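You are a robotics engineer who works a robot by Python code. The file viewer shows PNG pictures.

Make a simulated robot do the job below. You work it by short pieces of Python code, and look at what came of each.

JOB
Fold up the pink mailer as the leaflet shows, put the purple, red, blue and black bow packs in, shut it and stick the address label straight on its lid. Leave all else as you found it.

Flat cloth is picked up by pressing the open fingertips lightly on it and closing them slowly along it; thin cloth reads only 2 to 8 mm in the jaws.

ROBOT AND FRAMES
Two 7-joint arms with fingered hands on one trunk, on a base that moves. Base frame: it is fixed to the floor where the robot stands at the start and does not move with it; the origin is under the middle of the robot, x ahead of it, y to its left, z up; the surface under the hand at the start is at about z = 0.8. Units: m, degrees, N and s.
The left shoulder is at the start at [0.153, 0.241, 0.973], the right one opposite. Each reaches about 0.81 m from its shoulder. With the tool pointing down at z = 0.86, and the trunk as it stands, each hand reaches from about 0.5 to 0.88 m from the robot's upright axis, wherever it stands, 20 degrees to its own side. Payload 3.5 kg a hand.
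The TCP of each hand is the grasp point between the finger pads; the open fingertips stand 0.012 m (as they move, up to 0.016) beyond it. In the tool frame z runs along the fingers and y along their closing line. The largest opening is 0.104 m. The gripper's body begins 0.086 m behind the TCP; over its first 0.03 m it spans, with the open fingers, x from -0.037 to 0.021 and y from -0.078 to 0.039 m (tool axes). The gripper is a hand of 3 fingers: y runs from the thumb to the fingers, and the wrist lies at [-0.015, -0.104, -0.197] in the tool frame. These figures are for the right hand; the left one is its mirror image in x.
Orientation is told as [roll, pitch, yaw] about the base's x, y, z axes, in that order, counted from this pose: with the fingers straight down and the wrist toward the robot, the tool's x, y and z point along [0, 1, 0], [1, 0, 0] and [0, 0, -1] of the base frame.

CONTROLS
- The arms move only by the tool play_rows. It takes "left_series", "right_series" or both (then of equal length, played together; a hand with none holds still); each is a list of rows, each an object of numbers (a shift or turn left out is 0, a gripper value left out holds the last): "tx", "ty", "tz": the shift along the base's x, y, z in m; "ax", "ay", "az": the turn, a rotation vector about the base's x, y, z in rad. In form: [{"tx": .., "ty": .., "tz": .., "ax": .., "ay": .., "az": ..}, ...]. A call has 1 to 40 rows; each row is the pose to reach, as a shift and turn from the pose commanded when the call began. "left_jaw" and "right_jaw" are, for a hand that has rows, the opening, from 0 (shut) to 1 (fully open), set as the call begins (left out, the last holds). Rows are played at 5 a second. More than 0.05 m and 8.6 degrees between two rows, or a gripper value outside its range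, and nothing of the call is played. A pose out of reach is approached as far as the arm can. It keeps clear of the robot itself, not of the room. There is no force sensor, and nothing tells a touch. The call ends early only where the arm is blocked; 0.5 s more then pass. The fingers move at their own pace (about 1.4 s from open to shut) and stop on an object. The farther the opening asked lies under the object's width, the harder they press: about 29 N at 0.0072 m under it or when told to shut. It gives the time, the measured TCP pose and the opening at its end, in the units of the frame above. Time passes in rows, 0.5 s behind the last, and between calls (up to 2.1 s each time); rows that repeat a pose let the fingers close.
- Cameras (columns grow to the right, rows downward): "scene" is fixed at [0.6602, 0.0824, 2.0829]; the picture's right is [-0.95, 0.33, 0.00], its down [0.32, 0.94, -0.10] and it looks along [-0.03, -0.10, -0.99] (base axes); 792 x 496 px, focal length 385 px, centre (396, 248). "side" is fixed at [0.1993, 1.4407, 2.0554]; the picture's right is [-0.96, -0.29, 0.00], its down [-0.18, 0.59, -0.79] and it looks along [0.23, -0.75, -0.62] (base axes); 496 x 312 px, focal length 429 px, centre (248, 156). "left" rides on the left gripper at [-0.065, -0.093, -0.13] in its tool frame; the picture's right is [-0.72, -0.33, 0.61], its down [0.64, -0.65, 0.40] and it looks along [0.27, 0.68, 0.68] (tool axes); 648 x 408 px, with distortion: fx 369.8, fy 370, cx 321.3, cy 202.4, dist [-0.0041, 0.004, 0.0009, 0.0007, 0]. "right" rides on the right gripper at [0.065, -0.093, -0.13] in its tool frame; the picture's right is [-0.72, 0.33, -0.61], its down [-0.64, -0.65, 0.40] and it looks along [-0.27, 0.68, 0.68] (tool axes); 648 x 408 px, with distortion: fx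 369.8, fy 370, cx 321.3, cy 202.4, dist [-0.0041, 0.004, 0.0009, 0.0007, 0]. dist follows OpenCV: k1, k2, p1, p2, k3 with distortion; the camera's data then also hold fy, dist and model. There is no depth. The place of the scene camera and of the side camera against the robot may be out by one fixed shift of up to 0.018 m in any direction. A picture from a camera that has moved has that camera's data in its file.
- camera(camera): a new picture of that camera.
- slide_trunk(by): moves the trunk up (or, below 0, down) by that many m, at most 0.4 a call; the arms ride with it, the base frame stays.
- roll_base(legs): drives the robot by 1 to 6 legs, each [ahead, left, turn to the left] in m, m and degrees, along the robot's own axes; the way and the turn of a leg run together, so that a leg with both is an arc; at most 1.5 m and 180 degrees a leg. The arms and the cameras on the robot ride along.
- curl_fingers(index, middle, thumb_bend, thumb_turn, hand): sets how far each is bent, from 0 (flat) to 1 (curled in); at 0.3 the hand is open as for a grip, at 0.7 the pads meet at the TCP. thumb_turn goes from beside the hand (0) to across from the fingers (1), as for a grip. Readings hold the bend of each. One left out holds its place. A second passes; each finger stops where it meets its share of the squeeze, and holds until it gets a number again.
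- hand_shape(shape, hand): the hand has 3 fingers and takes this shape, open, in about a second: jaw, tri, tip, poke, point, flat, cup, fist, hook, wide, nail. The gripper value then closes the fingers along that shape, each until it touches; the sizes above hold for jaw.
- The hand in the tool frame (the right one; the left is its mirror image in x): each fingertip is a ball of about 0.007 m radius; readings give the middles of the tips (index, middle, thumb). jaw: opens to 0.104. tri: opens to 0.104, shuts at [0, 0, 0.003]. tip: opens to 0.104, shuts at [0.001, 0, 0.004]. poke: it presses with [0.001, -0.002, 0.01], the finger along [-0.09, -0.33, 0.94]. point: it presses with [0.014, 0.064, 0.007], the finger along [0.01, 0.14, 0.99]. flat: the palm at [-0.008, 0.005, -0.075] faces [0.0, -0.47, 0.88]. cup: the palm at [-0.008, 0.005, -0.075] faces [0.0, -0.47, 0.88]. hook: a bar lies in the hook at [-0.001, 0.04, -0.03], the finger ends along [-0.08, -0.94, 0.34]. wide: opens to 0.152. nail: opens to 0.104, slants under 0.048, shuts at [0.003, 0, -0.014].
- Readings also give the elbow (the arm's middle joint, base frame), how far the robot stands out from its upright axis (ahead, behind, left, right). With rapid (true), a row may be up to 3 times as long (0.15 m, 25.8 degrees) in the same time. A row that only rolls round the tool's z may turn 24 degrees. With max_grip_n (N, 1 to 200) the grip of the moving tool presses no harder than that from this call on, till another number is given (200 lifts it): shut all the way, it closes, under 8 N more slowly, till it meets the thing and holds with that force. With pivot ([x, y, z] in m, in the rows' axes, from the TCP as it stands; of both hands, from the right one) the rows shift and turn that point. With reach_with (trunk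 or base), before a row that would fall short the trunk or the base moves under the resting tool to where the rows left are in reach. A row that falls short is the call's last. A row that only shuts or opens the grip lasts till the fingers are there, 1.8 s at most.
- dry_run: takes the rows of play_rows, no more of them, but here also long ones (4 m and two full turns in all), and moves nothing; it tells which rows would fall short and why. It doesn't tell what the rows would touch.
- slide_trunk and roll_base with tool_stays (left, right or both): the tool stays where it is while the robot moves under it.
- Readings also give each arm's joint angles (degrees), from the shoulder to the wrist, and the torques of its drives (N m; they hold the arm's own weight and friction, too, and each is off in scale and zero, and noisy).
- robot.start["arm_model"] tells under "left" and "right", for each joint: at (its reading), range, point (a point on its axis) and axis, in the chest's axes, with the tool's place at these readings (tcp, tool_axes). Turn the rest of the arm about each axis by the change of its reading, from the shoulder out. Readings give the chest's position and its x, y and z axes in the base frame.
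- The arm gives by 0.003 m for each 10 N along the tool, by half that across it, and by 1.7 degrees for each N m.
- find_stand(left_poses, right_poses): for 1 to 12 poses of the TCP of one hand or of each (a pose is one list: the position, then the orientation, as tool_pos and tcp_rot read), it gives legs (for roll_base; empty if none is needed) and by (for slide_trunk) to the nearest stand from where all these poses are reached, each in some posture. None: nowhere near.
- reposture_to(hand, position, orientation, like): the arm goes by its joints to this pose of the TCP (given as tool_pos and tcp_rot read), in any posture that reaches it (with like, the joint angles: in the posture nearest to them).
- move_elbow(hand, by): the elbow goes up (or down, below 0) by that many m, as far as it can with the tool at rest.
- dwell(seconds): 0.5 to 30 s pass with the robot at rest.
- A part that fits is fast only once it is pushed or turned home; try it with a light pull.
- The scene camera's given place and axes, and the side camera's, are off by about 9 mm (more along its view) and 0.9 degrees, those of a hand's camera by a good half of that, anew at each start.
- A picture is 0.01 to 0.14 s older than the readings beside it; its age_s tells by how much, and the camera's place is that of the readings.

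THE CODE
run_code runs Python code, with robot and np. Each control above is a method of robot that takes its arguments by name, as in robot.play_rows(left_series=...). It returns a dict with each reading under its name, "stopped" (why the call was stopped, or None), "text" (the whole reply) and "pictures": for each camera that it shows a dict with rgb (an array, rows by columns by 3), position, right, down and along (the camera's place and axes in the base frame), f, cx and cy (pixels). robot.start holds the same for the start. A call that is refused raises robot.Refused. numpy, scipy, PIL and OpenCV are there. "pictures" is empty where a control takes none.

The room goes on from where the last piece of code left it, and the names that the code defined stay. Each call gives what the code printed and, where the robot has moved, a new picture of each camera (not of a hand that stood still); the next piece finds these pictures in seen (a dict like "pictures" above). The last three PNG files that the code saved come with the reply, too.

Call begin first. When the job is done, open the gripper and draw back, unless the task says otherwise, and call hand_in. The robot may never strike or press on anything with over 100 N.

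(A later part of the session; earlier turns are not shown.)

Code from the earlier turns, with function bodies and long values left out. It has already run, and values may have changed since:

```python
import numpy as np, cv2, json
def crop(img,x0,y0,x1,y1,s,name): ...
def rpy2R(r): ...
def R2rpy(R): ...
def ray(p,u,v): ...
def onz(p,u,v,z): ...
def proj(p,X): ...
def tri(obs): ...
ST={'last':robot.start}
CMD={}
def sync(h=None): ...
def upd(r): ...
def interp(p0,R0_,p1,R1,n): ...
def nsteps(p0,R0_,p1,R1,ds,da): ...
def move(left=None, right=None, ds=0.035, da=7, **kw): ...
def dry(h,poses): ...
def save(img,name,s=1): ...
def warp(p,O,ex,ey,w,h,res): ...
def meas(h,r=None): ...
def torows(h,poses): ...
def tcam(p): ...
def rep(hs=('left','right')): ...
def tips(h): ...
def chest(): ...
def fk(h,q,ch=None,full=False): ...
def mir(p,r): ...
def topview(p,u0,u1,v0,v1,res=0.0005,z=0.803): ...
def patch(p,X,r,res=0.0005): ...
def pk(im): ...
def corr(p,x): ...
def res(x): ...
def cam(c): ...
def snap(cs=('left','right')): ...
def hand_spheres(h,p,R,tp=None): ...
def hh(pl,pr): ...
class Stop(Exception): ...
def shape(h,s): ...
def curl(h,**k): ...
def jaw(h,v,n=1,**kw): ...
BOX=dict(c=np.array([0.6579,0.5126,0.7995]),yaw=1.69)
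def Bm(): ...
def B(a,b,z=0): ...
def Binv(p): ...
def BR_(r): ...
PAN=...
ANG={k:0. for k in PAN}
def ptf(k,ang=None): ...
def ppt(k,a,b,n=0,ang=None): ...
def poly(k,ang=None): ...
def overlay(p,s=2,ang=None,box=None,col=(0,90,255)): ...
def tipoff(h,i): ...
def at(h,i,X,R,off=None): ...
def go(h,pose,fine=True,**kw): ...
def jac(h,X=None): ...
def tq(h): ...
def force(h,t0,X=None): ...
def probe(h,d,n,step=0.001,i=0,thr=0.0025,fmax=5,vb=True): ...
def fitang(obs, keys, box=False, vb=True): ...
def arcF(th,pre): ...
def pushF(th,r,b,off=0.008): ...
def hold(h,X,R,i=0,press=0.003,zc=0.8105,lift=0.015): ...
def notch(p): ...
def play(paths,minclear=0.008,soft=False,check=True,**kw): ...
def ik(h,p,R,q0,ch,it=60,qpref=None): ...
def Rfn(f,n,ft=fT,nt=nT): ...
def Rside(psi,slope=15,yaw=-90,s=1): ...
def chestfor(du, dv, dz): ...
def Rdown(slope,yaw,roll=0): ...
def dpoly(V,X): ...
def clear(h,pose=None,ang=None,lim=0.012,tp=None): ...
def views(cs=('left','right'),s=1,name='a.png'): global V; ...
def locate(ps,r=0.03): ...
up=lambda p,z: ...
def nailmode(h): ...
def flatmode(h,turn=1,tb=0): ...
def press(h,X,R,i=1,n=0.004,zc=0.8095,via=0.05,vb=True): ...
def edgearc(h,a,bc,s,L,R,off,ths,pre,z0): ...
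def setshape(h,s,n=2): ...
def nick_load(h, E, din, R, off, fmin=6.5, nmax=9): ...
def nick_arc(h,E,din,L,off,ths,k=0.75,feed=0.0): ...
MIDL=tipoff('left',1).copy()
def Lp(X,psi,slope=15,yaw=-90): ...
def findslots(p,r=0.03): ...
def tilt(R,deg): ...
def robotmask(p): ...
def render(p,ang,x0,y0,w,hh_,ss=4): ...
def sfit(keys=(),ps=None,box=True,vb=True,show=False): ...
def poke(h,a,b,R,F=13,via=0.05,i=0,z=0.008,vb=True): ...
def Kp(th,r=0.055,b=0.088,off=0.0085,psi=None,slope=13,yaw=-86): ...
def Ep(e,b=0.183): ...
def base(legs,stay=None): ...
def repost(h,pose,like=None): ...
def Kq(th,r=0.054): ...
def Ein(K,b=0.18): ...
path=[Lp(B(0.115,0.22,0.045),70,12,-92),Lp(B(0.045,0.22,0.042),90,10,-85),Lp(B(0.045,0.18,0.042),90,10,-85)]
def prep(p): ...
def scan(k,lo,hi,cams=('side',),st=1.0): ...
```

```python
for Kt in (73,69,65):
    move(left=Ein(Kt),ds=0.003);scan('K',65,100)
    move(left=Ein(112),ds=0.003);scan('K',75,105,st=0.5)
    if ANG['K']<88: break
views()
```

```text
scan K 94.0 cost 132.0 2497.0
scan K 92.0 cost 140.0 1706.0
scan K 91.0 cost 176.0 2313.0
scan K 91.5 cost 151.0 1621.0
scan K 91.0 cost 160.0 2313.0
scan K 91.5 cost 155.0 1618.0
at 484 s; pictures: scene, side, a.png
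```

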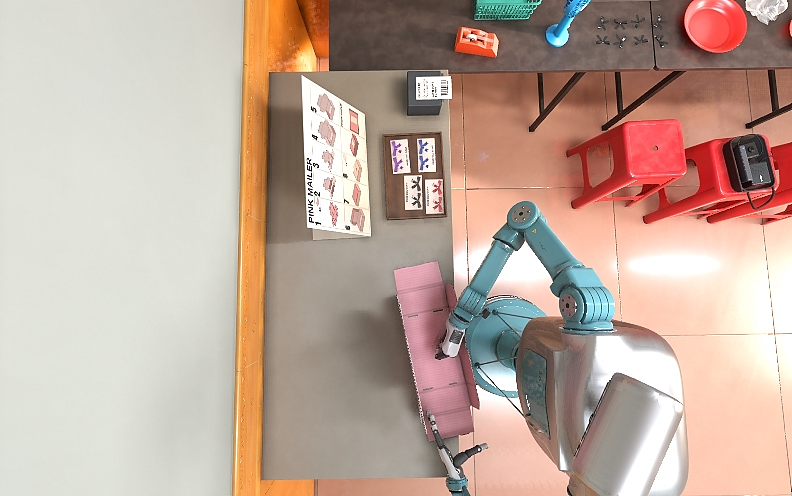

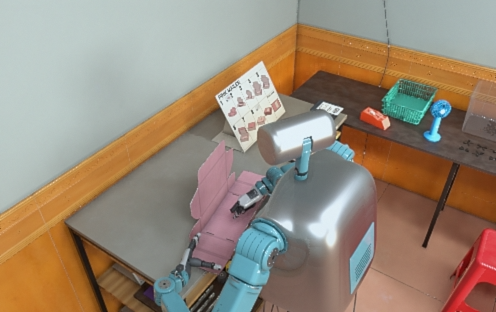

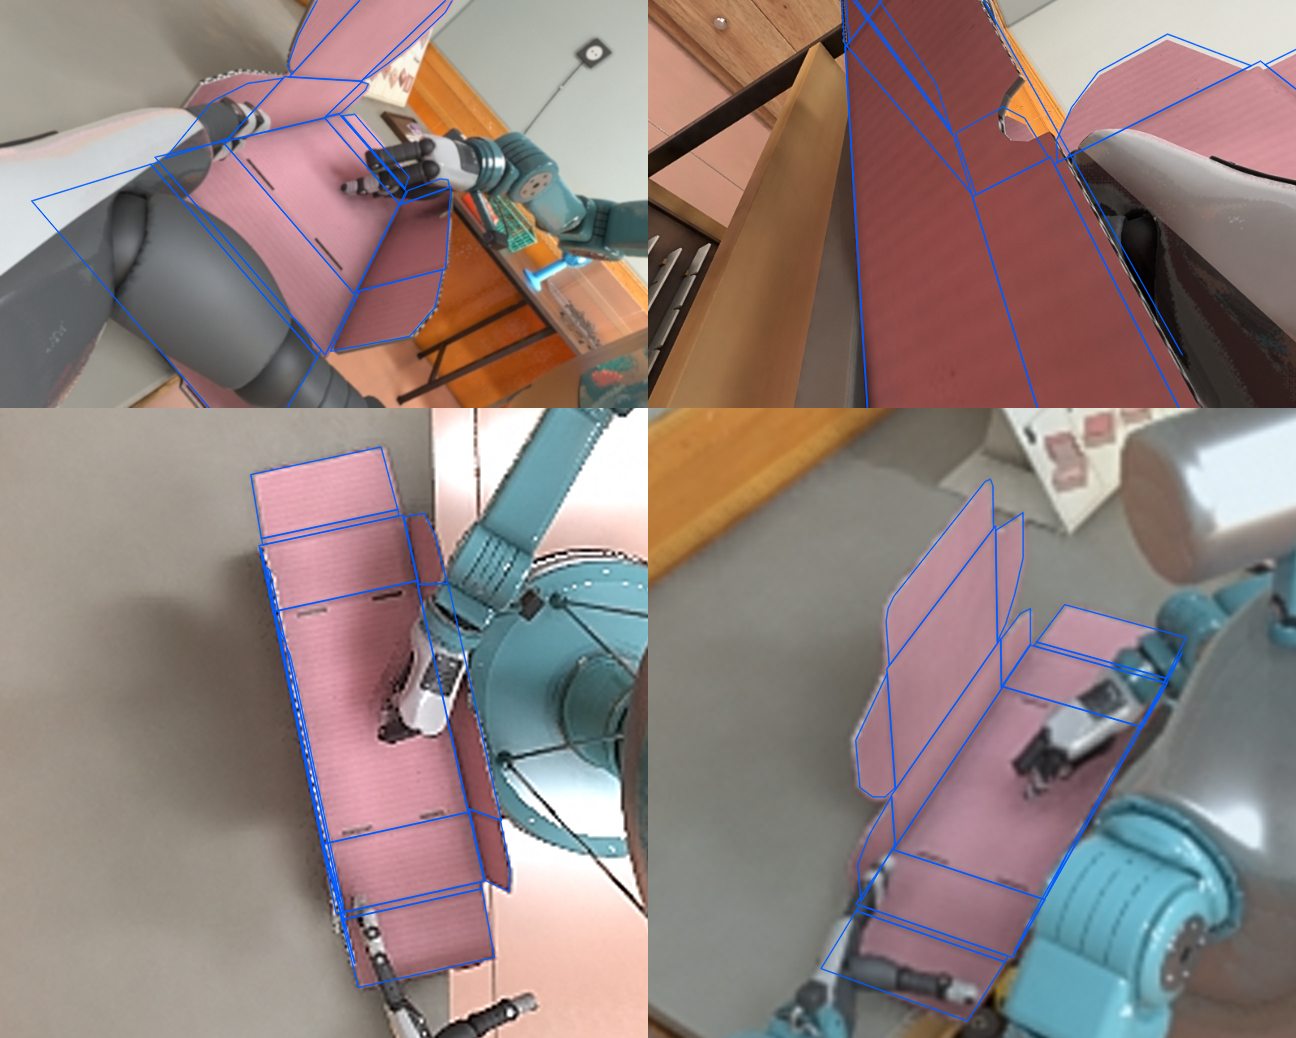

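```python
ANG['eKL']=-12
def Kin(K,b=0.10): return Lp(ppt('K',0.0795+0.045,b,0.008,dict(ANG,K=K)),90,10,-85)
print(clear('left',Kin(112)),hh(Kin(112),CMD['right']))
move(left=Kin(112),ds=0.015)
for Kt in (86,82,78):
    move(left=Kin(Kt),ds=0.003);scan('K',65,100)
    move(left=Kin(108),ds=0.003);scan('K',70,105,st=0.5)
    if ANG['K']<88: break
views()
```

```text
[] 0.10135605510352651
scan K 88.0 cost 171.0 2028.0
scan K 87.5 cost 242.0 1852.0
at 489 s; pictures: scene, left, side, a.png
```

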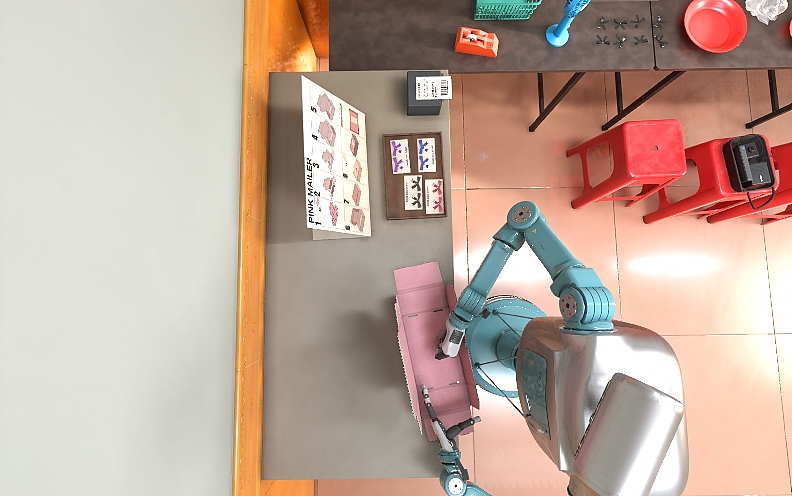

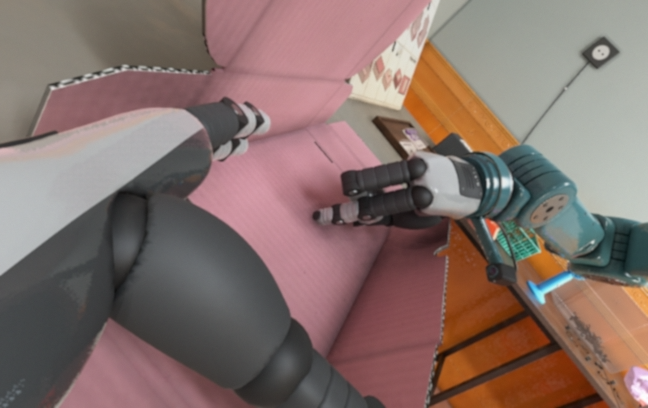

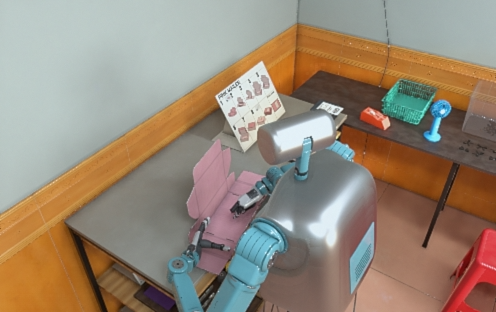

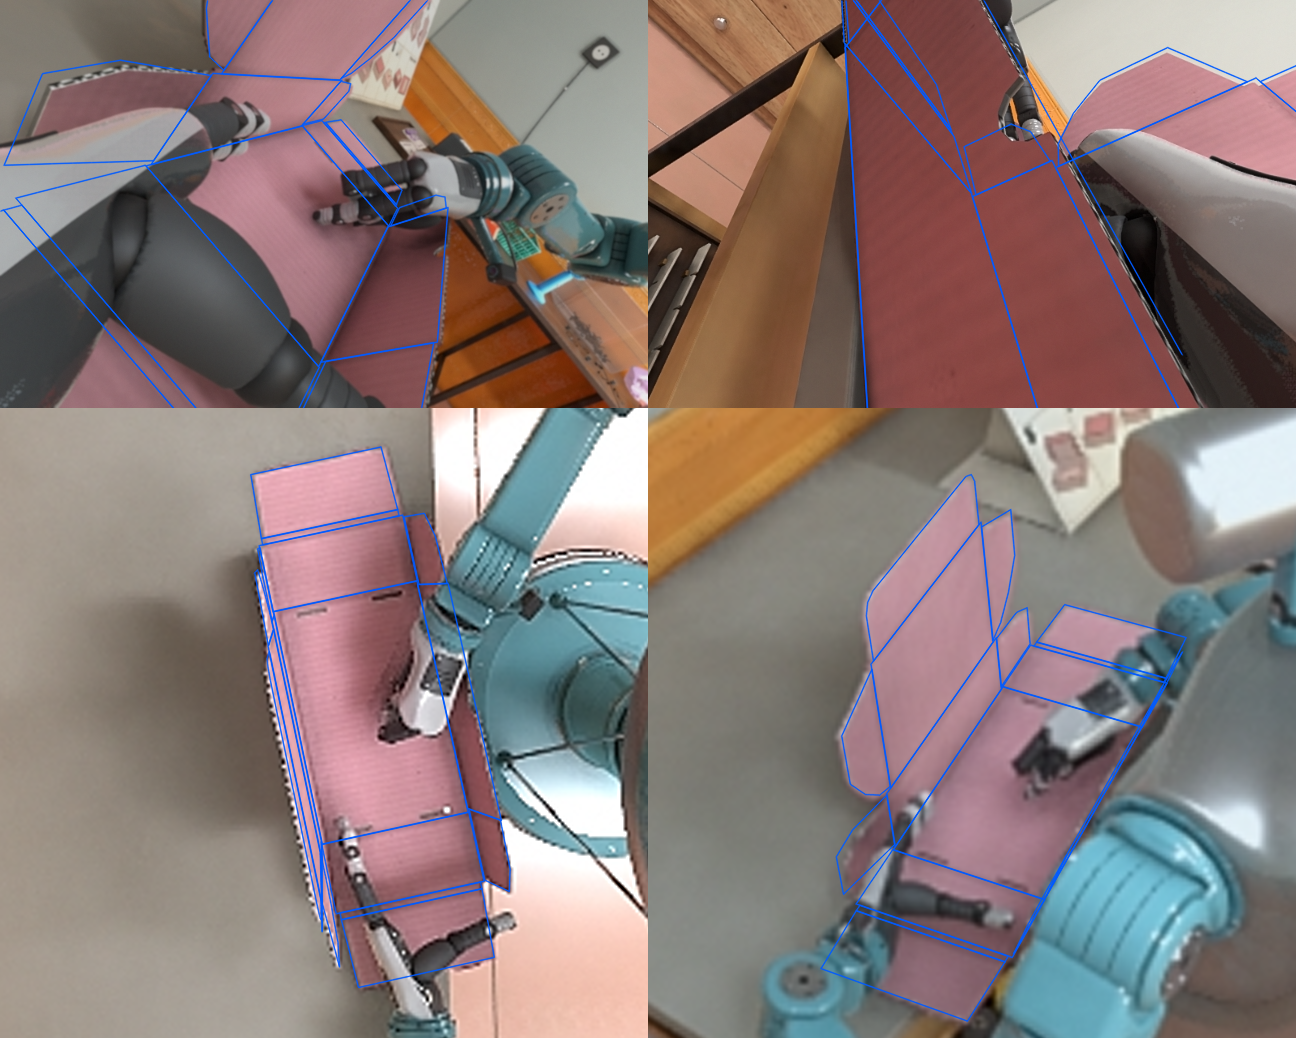

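```python
RH2=tilt(BR_([0,-15,70]),14)
Rl=Bm()@Rside(108,22,-80)
offR=tipoff('right',0).copy()
def pushposes(c,yaw,gap=0):
    c0,y0=BOX['c'].copy(),BOX['yaw'];BOX['c']=np.r_[c,c0[2]];BOX['yaw']=yaw
    o=(at('left',1,B(0.071-gap,0.10,0.012),Bm()@Rside(108,22,-76),MIDL),at('right',0,B(0.071-gap,-0.06,0.012),tilt(BR_([0,-15,70]),14),offR))
    BOX['c'],BOX['yaw']=c0,y0;return o
c0=BOX['c'][:2].copy();y0=BOX['yaw']
s=pushposes(c0,y0,0.012);print(clear('left',s[0],lim=0.005),clear('right',s[1],lim=0.005),clear('right',pushposes(c0,y0)[1],lim=0.005))
seq=[pushposes(c0+(np.array([0.54,0.49])-c0)*t,y0*(1-t)) for t in np.linspace(0,1,9)]
tl=dry('left',[s[0]]+[x[0] for x in seq[::4]]).split('\n')[0];tr=dry('right',[up(CMD['right'],0.02),s[1]]+[x[1] for x in seq[::4]]).split('\n')[0];print(tl,tr)
if tl.startswith('every') and tr.startswith('every'):
    move(right=up(CMD['right'],0.02),ds=0.006)
    move(left=s[0],right=[up(s[1],0.008),s[1]],ds=0.015)
    move(left=[x[0] for x in seq],right=[x[1] for x in seq],ds=0.005)
    e=pushposes([0.54,0.49],0,0.03);move(left=e[0],right=e[1],ds=0.01)
    BOX['c']=np.array([0.54,0.49,0.8015]);BOX['yaw']=0
    sfit();scan('K',70,105,st=0.5);views()
```

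```text
['floor-mid19 4', 'eFL-thb25 -2'] ['floor-idx13 4'] ['floor-idx13 4', 'K-idx13 1', 'lid-mid14 1']
every row is in reach every row is in reach
fit [0.5549 0.4911 0.8015] 4.61 {}
scan K 88.0 cost 348.0 1888.0
at 499 s; pictures: scene, right, left, side, a.png
```

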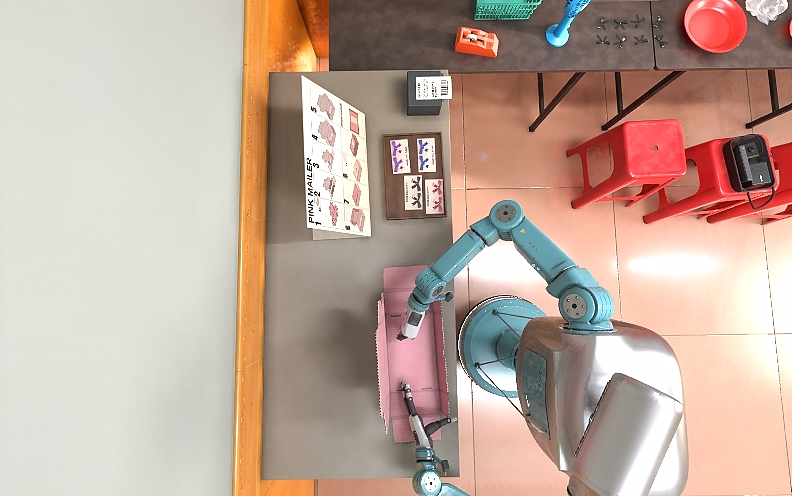

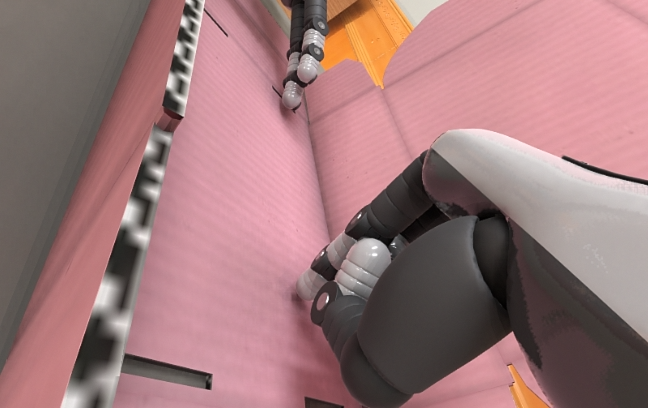

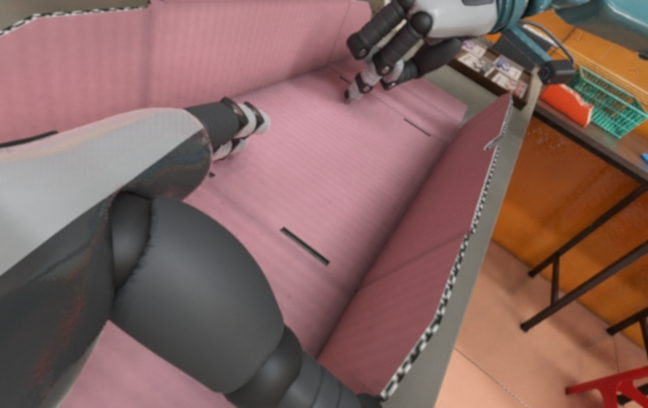

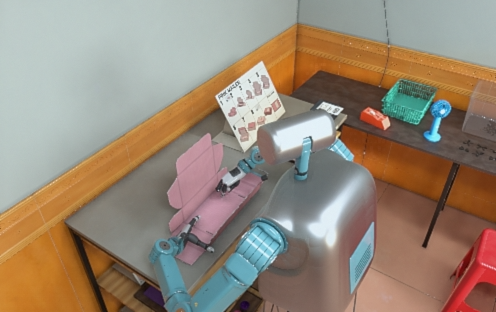

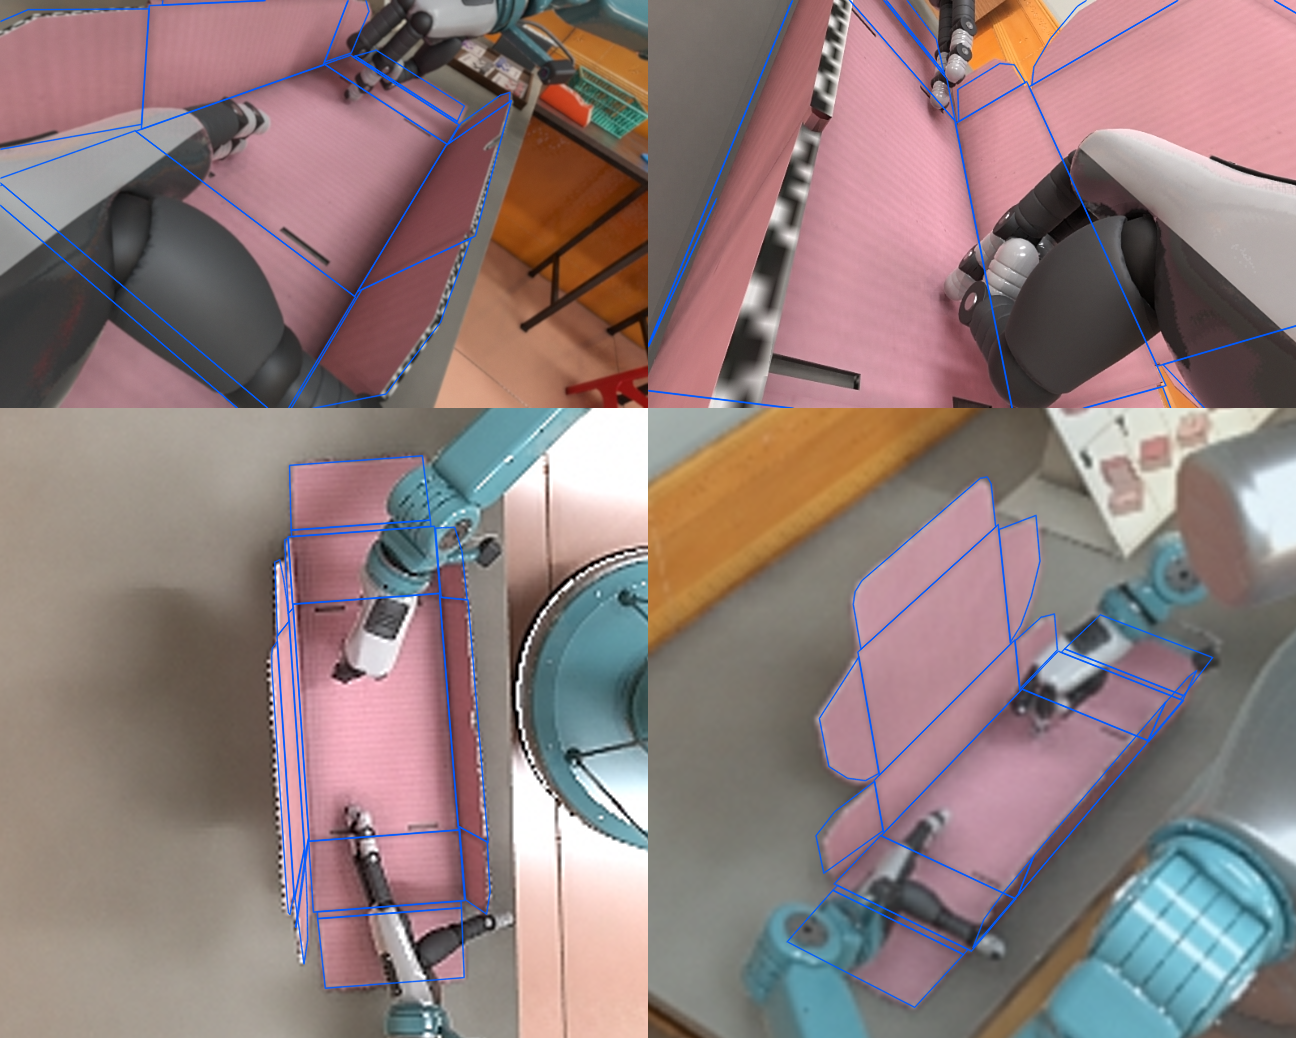

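```python
def chk(h,path,lim=0.003,ang=None,skip=('floor','table'),n=5):
    cur=CMD[h];seen_={}
    for i,p in enumerate(path):
        for q in interp(*cur,*p,n):
            for s in clear(h,q,ang,lim):
                k,v=s.split(' ');v=float(v)
                if k.split('-')[0] in skip and v>-3: continue
                k=(i,k.rstrip('0123456789'));seen_[k]=min(seen_.get(k,99),v)
        cur=p
    t=dry(h,path).split('\n')[0]
    print(h,'contacts',seen_,'|',t[:230]);return t.startswith('every')
pl=[(CMD['left'][0]+Bm()@[0,0.03,0.02],CMD['left'][1]),(CMD['left'][0]+Bm()@[-0.01,0.11,0.10],CMD['left'][1]),(B(-0.01,0.27,0.17),BR_([0,-15,-80]))]
pr=[(CMD['right'][0]+Bm()@[-0.02,0,0.09],CMD['right'][1]),(B(-0.06,-0.10,0.13),BR_([0,-20,40]))]
if chk('left',pl) and chk('right',pr):
    move(left=pl,right=pr)
    setshape('left','poke')
    RHL=tilt(BR_([0,-15,-85]),4);ph=at('left',0,B(0.022,0.04,0.008),RHL)
    chk('left',[up(ph,0.09),ph]);print(clear('left',ph,dict(ANG,F=135)))
    RR=BR_([0,-28,35])
    pf=[at('right',0,pushF(t,0.056,-0.045),RR) for t in (55,90,135)]
    chk('right',[up(pf[0],0.07),pf[0]]);print([hh(ph,p) for p in pf],[clear('right',p,dict(ANG,F=t)) for p,t in zip(pf[1:],(90,135))])
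```

```text
left contacts {} | every row is in reach
right contacts {} | every row is in reach
left poke [0.71, 0.93, 1.0, 1.0] [[-0.0021, 0.0019, 0.0029], [0.0088, -0.0034, -0.047], [-0.0058, -0.0027, -0.0415]]
left contacts {} | every row is in reach
['floor-idx13 0', 'table-idx13 3']
right contacts {} | right hand would fall short: row 1, 2 (row 1: joint 4 at its end (1 is at the shoulder); short by 0.056 m and 7.0 degrees; another posture of the arm reaches the last pose; with reach_with the robot looks for a place from which th
[np.float64(0.12925571125145188), np.float64(0.10269758235689566), np.float64(0.07126795668038374)] [['F-idx13 -0'], ['F-idx13 -0']]
at 508 s; pictures: scene, right, left, side
```

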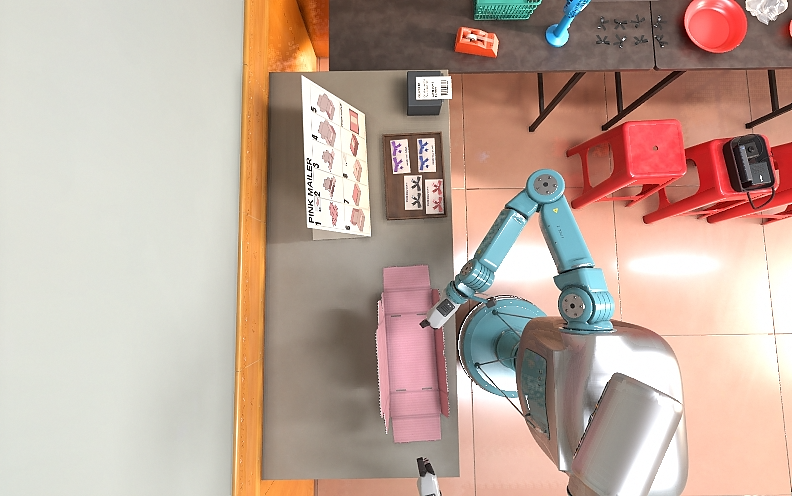

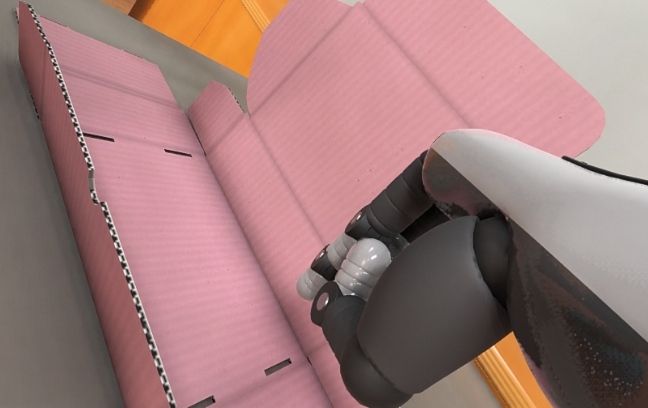

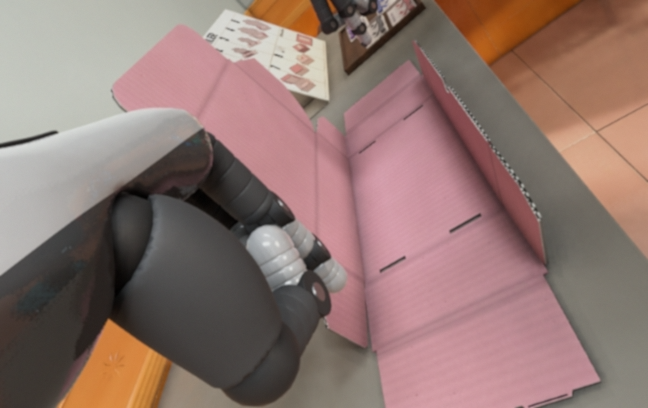

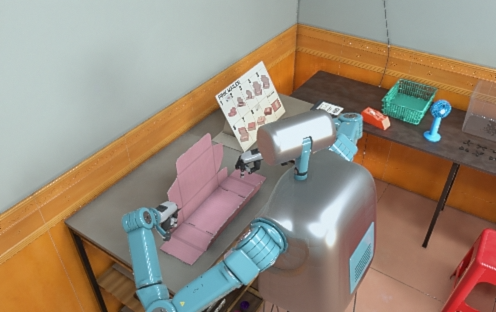

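```python
base([[-0.08,-0.06,0]])
if chk('left',[up(ph,0.10),ph]) and chk('right',[up(pf[0],0.06),pf[0]]):
    go('left',up(ph,0.10))
    poke('left',0.022,0.04,RHL,F=14,via=0)
    go('right',[up(pf[0],0.06),pf[0]])
    offR=tipoff('right',0).copy()
    def Fp(t): return at('right',0,pushF(t,0.056,-0.045),RR,offR)
    move(right=[Fp(t) for t in range(60,116,5)],ds=0.006);print(Binv(tips('right')[0]),Binv(CMD['right'][0]+RR@offR))
    ANG['F']=110;i1=overlay(cam('left'),1)
    move(right=[Fp(t) for t in range(105,54,-10)],ds=0.008)
    ANG['F']=85;save(np.hstack([i1,overlay(cam('right'),1)]),'b.png');views()
```

```text
base [-0.007   0.5084] 0.5 []
left contacts {} | every row is in reach
right contacts {} | every row is in reach
poke [0.0225 0.0427 0.0073] [-0.0011 -0.0005  0.0034] [-1.5  1.1 19.1]
[-0.0669 -0.0435  0.0544] [-0.0631 -0.045   0.0541]
at 526 s; pictures: scene, right, left, side, b.png, a.png
```

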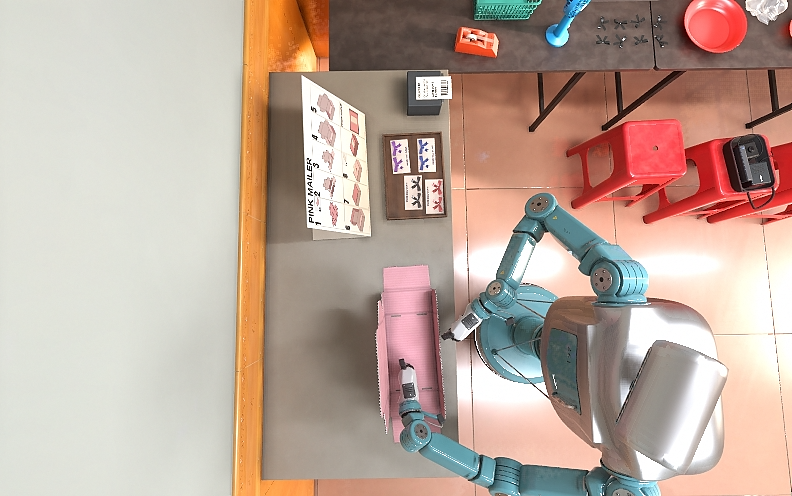

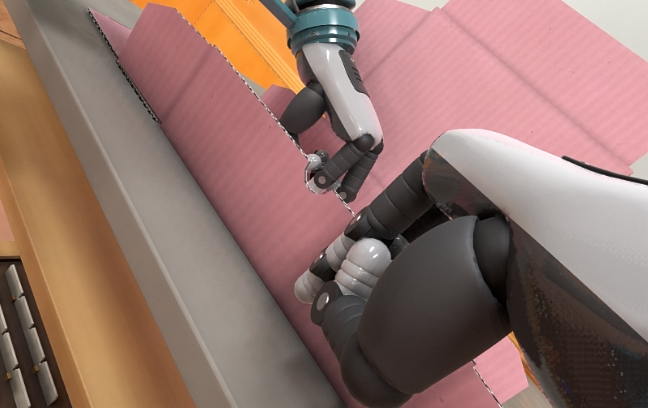

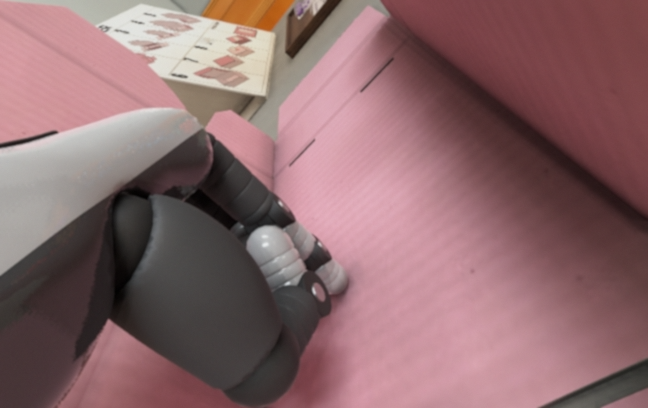

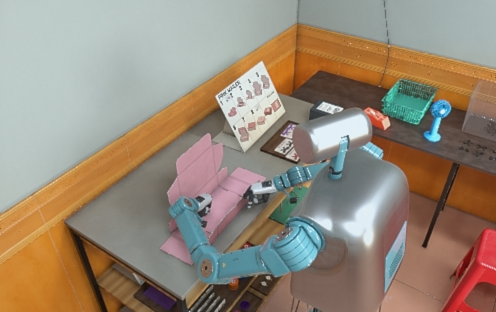

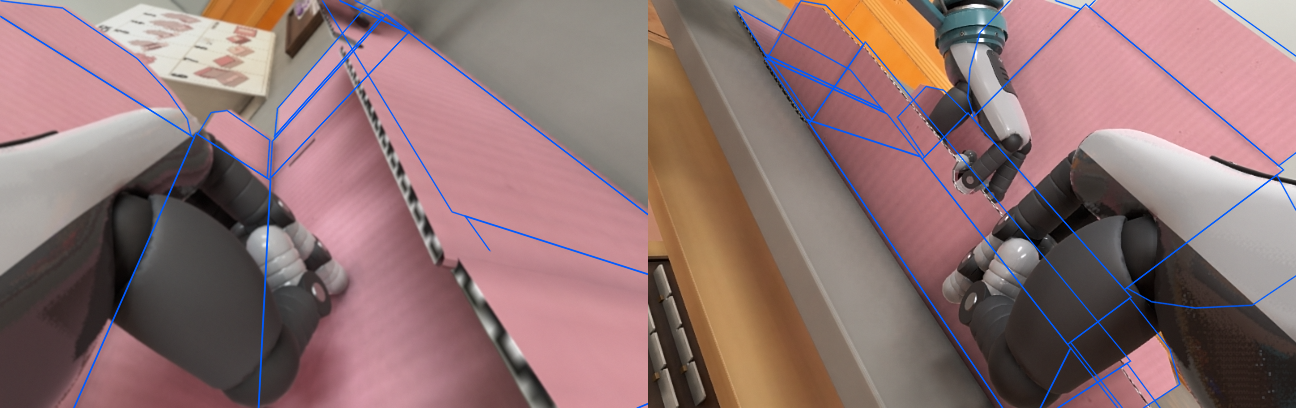

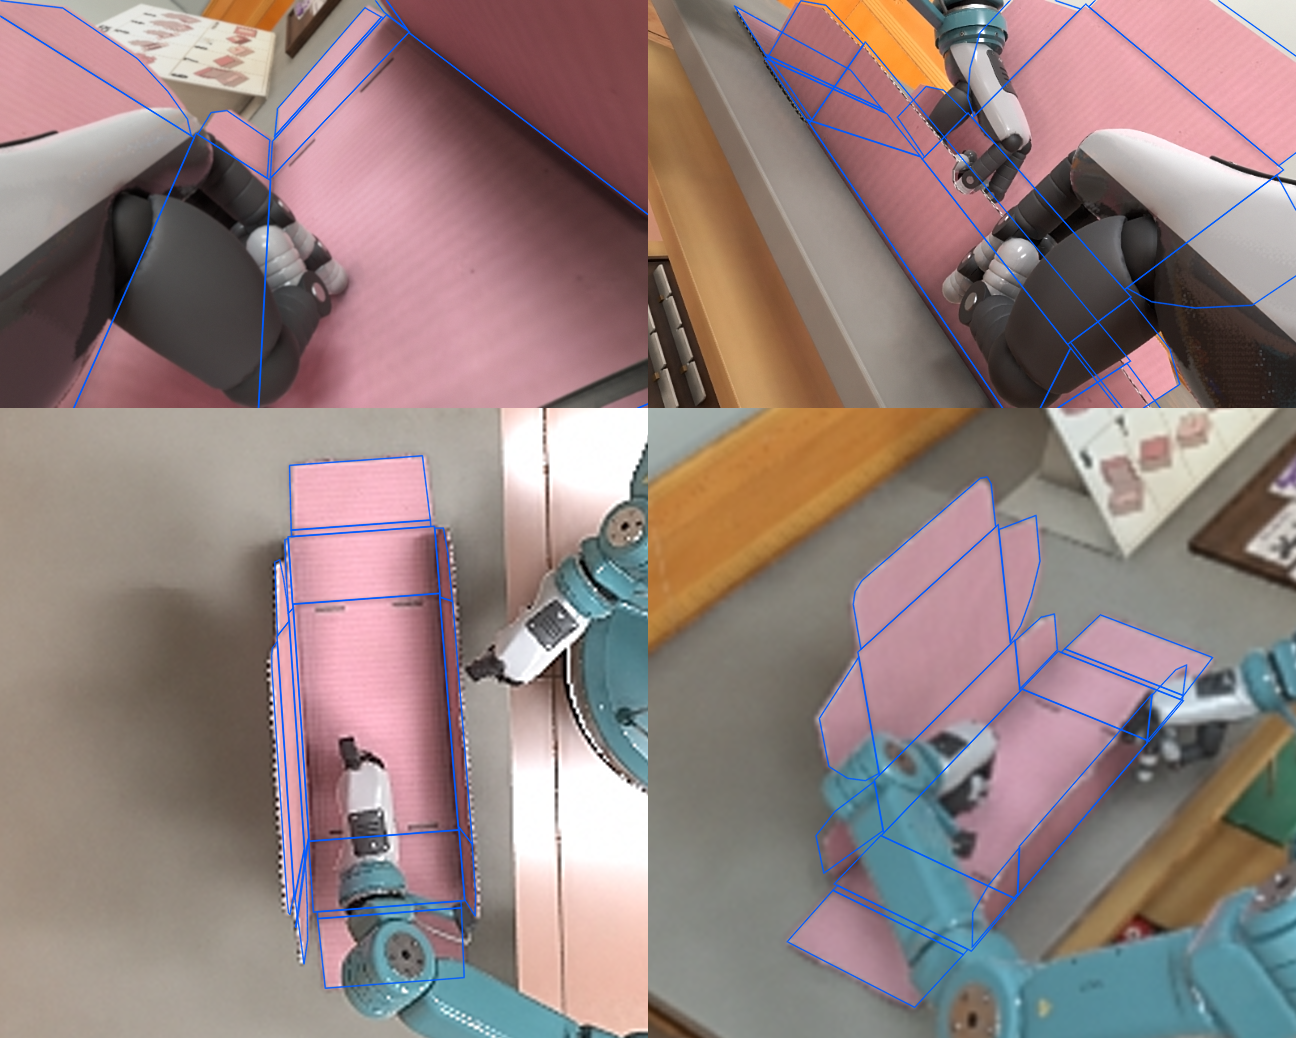

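```python
fitang([(V['right'],'F',-.152,.0105,309,161),(V['right'],'F',-.152,-.0105,356,214)],['F'])
move(right=[Fp(t) for t in range(70,127,7)],ds=0.007);print(Binv(tips('right')[0]))
move(right=[Fp(t) for t in range(115,54,-10)],ds=0.008)
p=cam('right');ANG['F']=87;save(overlay(p,3,box=(120,0,420,260)),'a.png')
```

```text
{'F': np.float64(110.2)} {'c': array([0.5549, 0.4911, 0.8015]), 'yaw': np.float64(4.609134386591424)} res [ 21.2  10.4  -5.8 -18.8]
[-0.0579 -0.0455  0.0505]
at 531 s; pictures: scene, side, a.png
```

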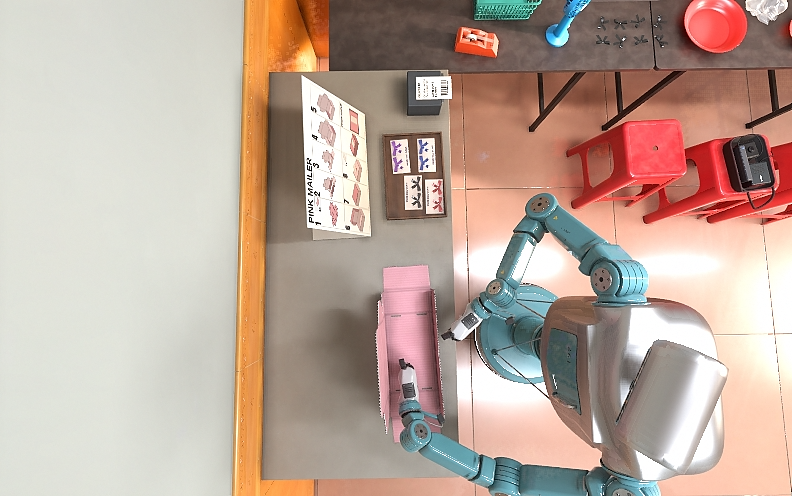

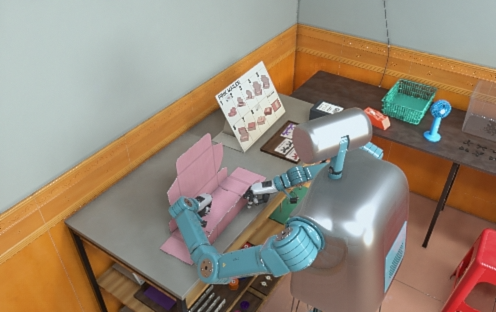

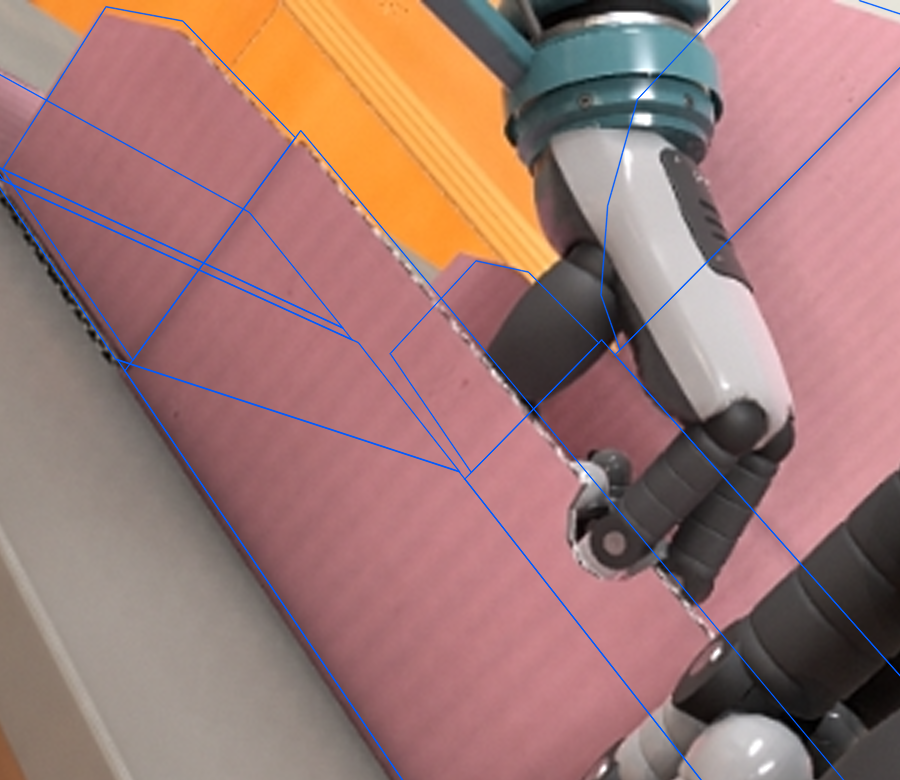

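```python
pv=(B(-0.07,-0.17,0.13),BR_([0,-5,70]))
if chk('right',[up(CMD['right'],0.07),pv]): move(right=[up(CMD['right'],0.07),pv])
p=cam('right');save(overlay(p,2),'a.png')
save(overlay(cam('scene'),8,box=(400,280,470,430)),'b.png')
```

```text
right contacts {} | every row is in reach
at 534 s; pictures: scene, right, side, a.png, b.png
```

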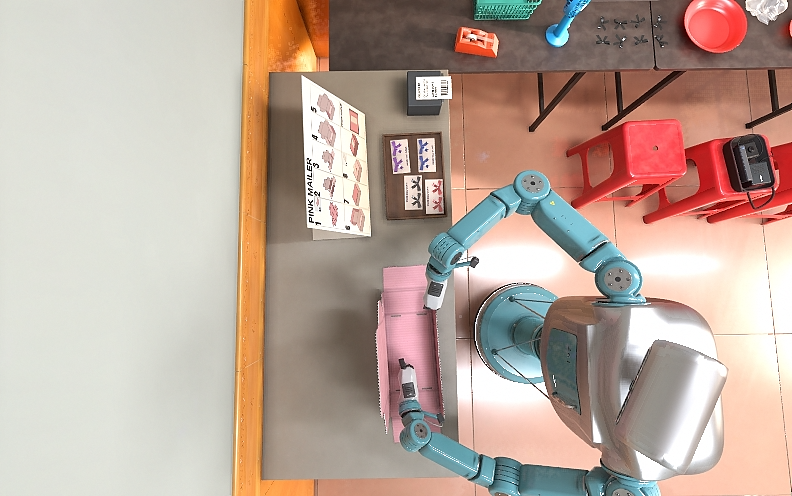

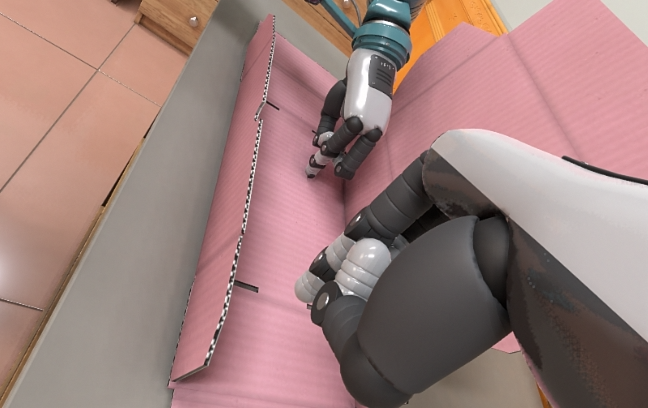

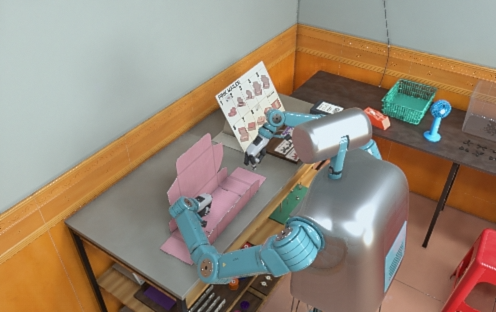

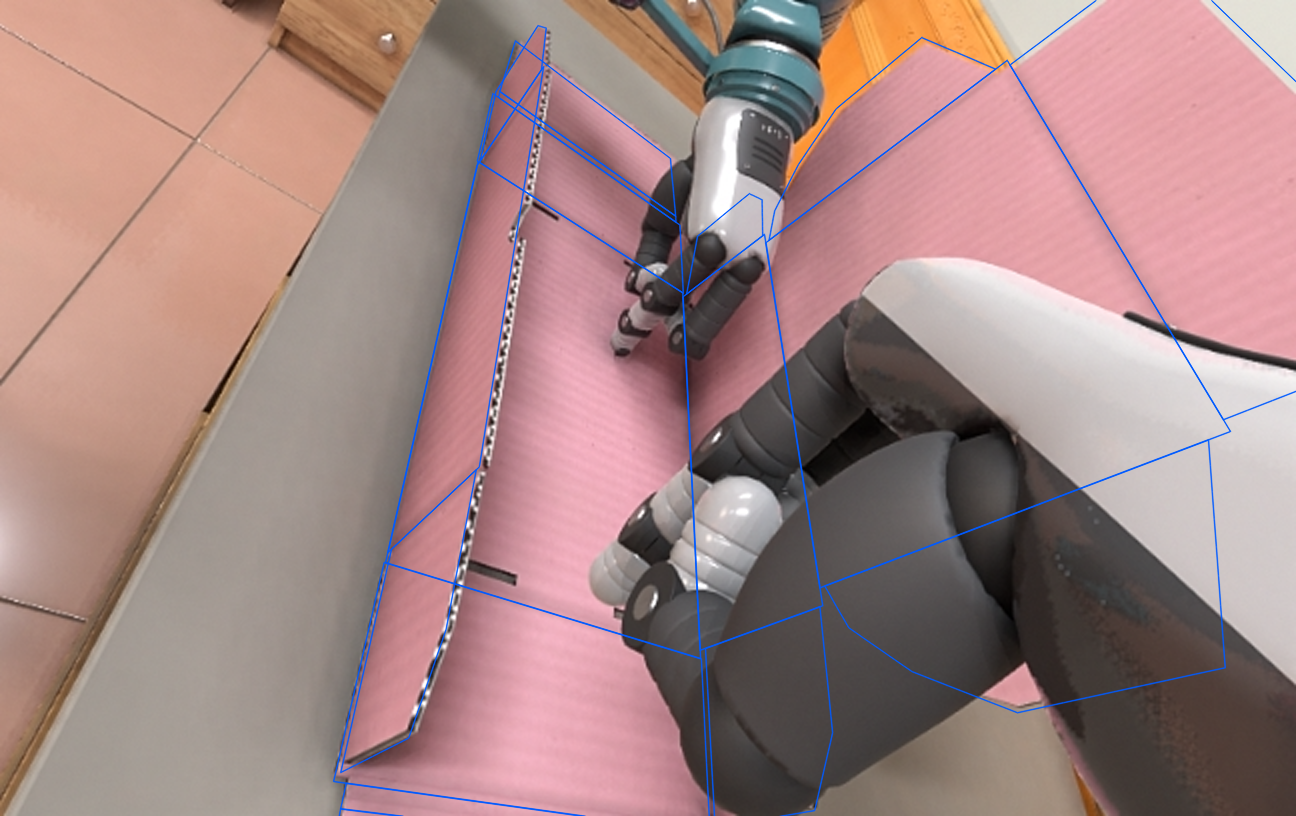

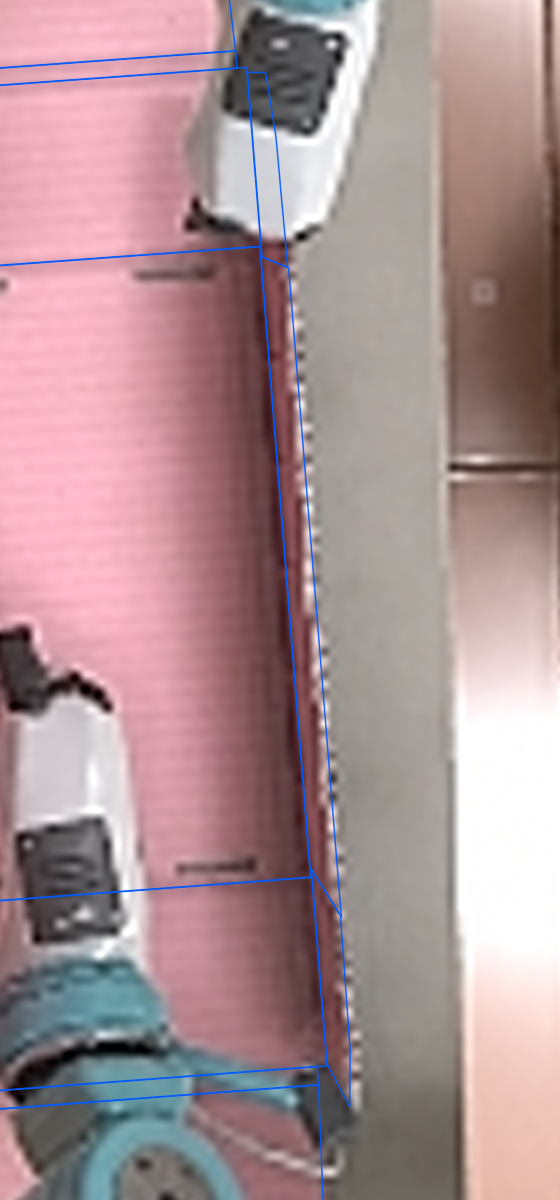

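```python
ANG['F']=88
_hs0=hand_spheres
def hand_spheres(h,p,R,tp=None):
    if ST['last'][h+'_shape']!='poke' or tp is not None: return _hs0(h,p,R,tp)
    s=1 if h=='right' else -1;L=_hs0(h,np.zeros(3),np.eye(3));t=np.array(ST['last'][h+'_fingertips'])
    L[8:14]=[[.008*s,.027,-.07,.011],[.006*s,.023,-.053,.01],[.005*s,.0185,-.032,.009],[.004*s,.014,-.02,.008],[.003*s,.008,-.008,.008],[*t[0],.007]]
    L[14:20]=[[-.012*s,.03,-.07,.011],[-.011*s,.032,-.05,.01],[-.01*s,.033,-.028,.009],[-.01*s,.02,-.028,.008],[-.01*s,.007,-.028,.008],[*t[1],.007]]
    L[20:26]=[[0,-.04,-.09,.02],[.003*s,-.044,-.07,.016],[.005*s,-.045,-.05,.012],[.005*s,-.031,-.037,.01],[.005*s,-.0165,-.024,.009],[*t[2],.007]]
    L[:,:3]=p+L[:,:3]@R.T;return L
def earpt(k,e,z=0.043,r=0.052,n=-0.008):
    sa=-1 if k[1]=='F' else 1;sb=1 if k[2]=='L' else -1
    return ppt(k,sa*(0.0795+z),sb*(0.1205+r),n,dict(ANG,**{k:e}))
RR=BR_([0,-18,55])
def EP(e): return at('right',0,earpt('eFR',e),RR,offR)
for e in (0,45,90,112): print(e,clear('right',EP(e),dict(ANG,eFR=e),lim=0.004),round(hh(CMD['left'],EP(e)),3))
if chk('right',[up(EP(-20),0.07),EP(-20)]):
    go('right',[up(EP(-20),0.07),EP(-20)])
    move(right=[EP(e) for e in range(-8,113,8)],ds=0.008);print(Binv(tips('right')[0]),Binv(earpt('eFR',112)))
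    ANG['eFR']=112;i1=overlay(cam('left'),1)
    move(right=[EP(90),EP(60),up(EP(60),0.07)],ds=0.012)
    ANG['eFR']=90;save(np.hstack([i1,overlay(cam('left'),1)]),'b.png');views()
```

```text
0 ['eFR-idx11 -3'] 0.191
45 ['eFR-idx11 -6'] 0.169
90 ['eFR-idx11 -5'] 0.131
112 ['eFR-idx12 -4'] 0.112
right contacts {} | every row is in reach
[-0.0305 -0.1069  0.045 ] [-0.0298 -0.1084  0.0448]
at 542 s; pictures: scene, right, side, b.png, a.png
```

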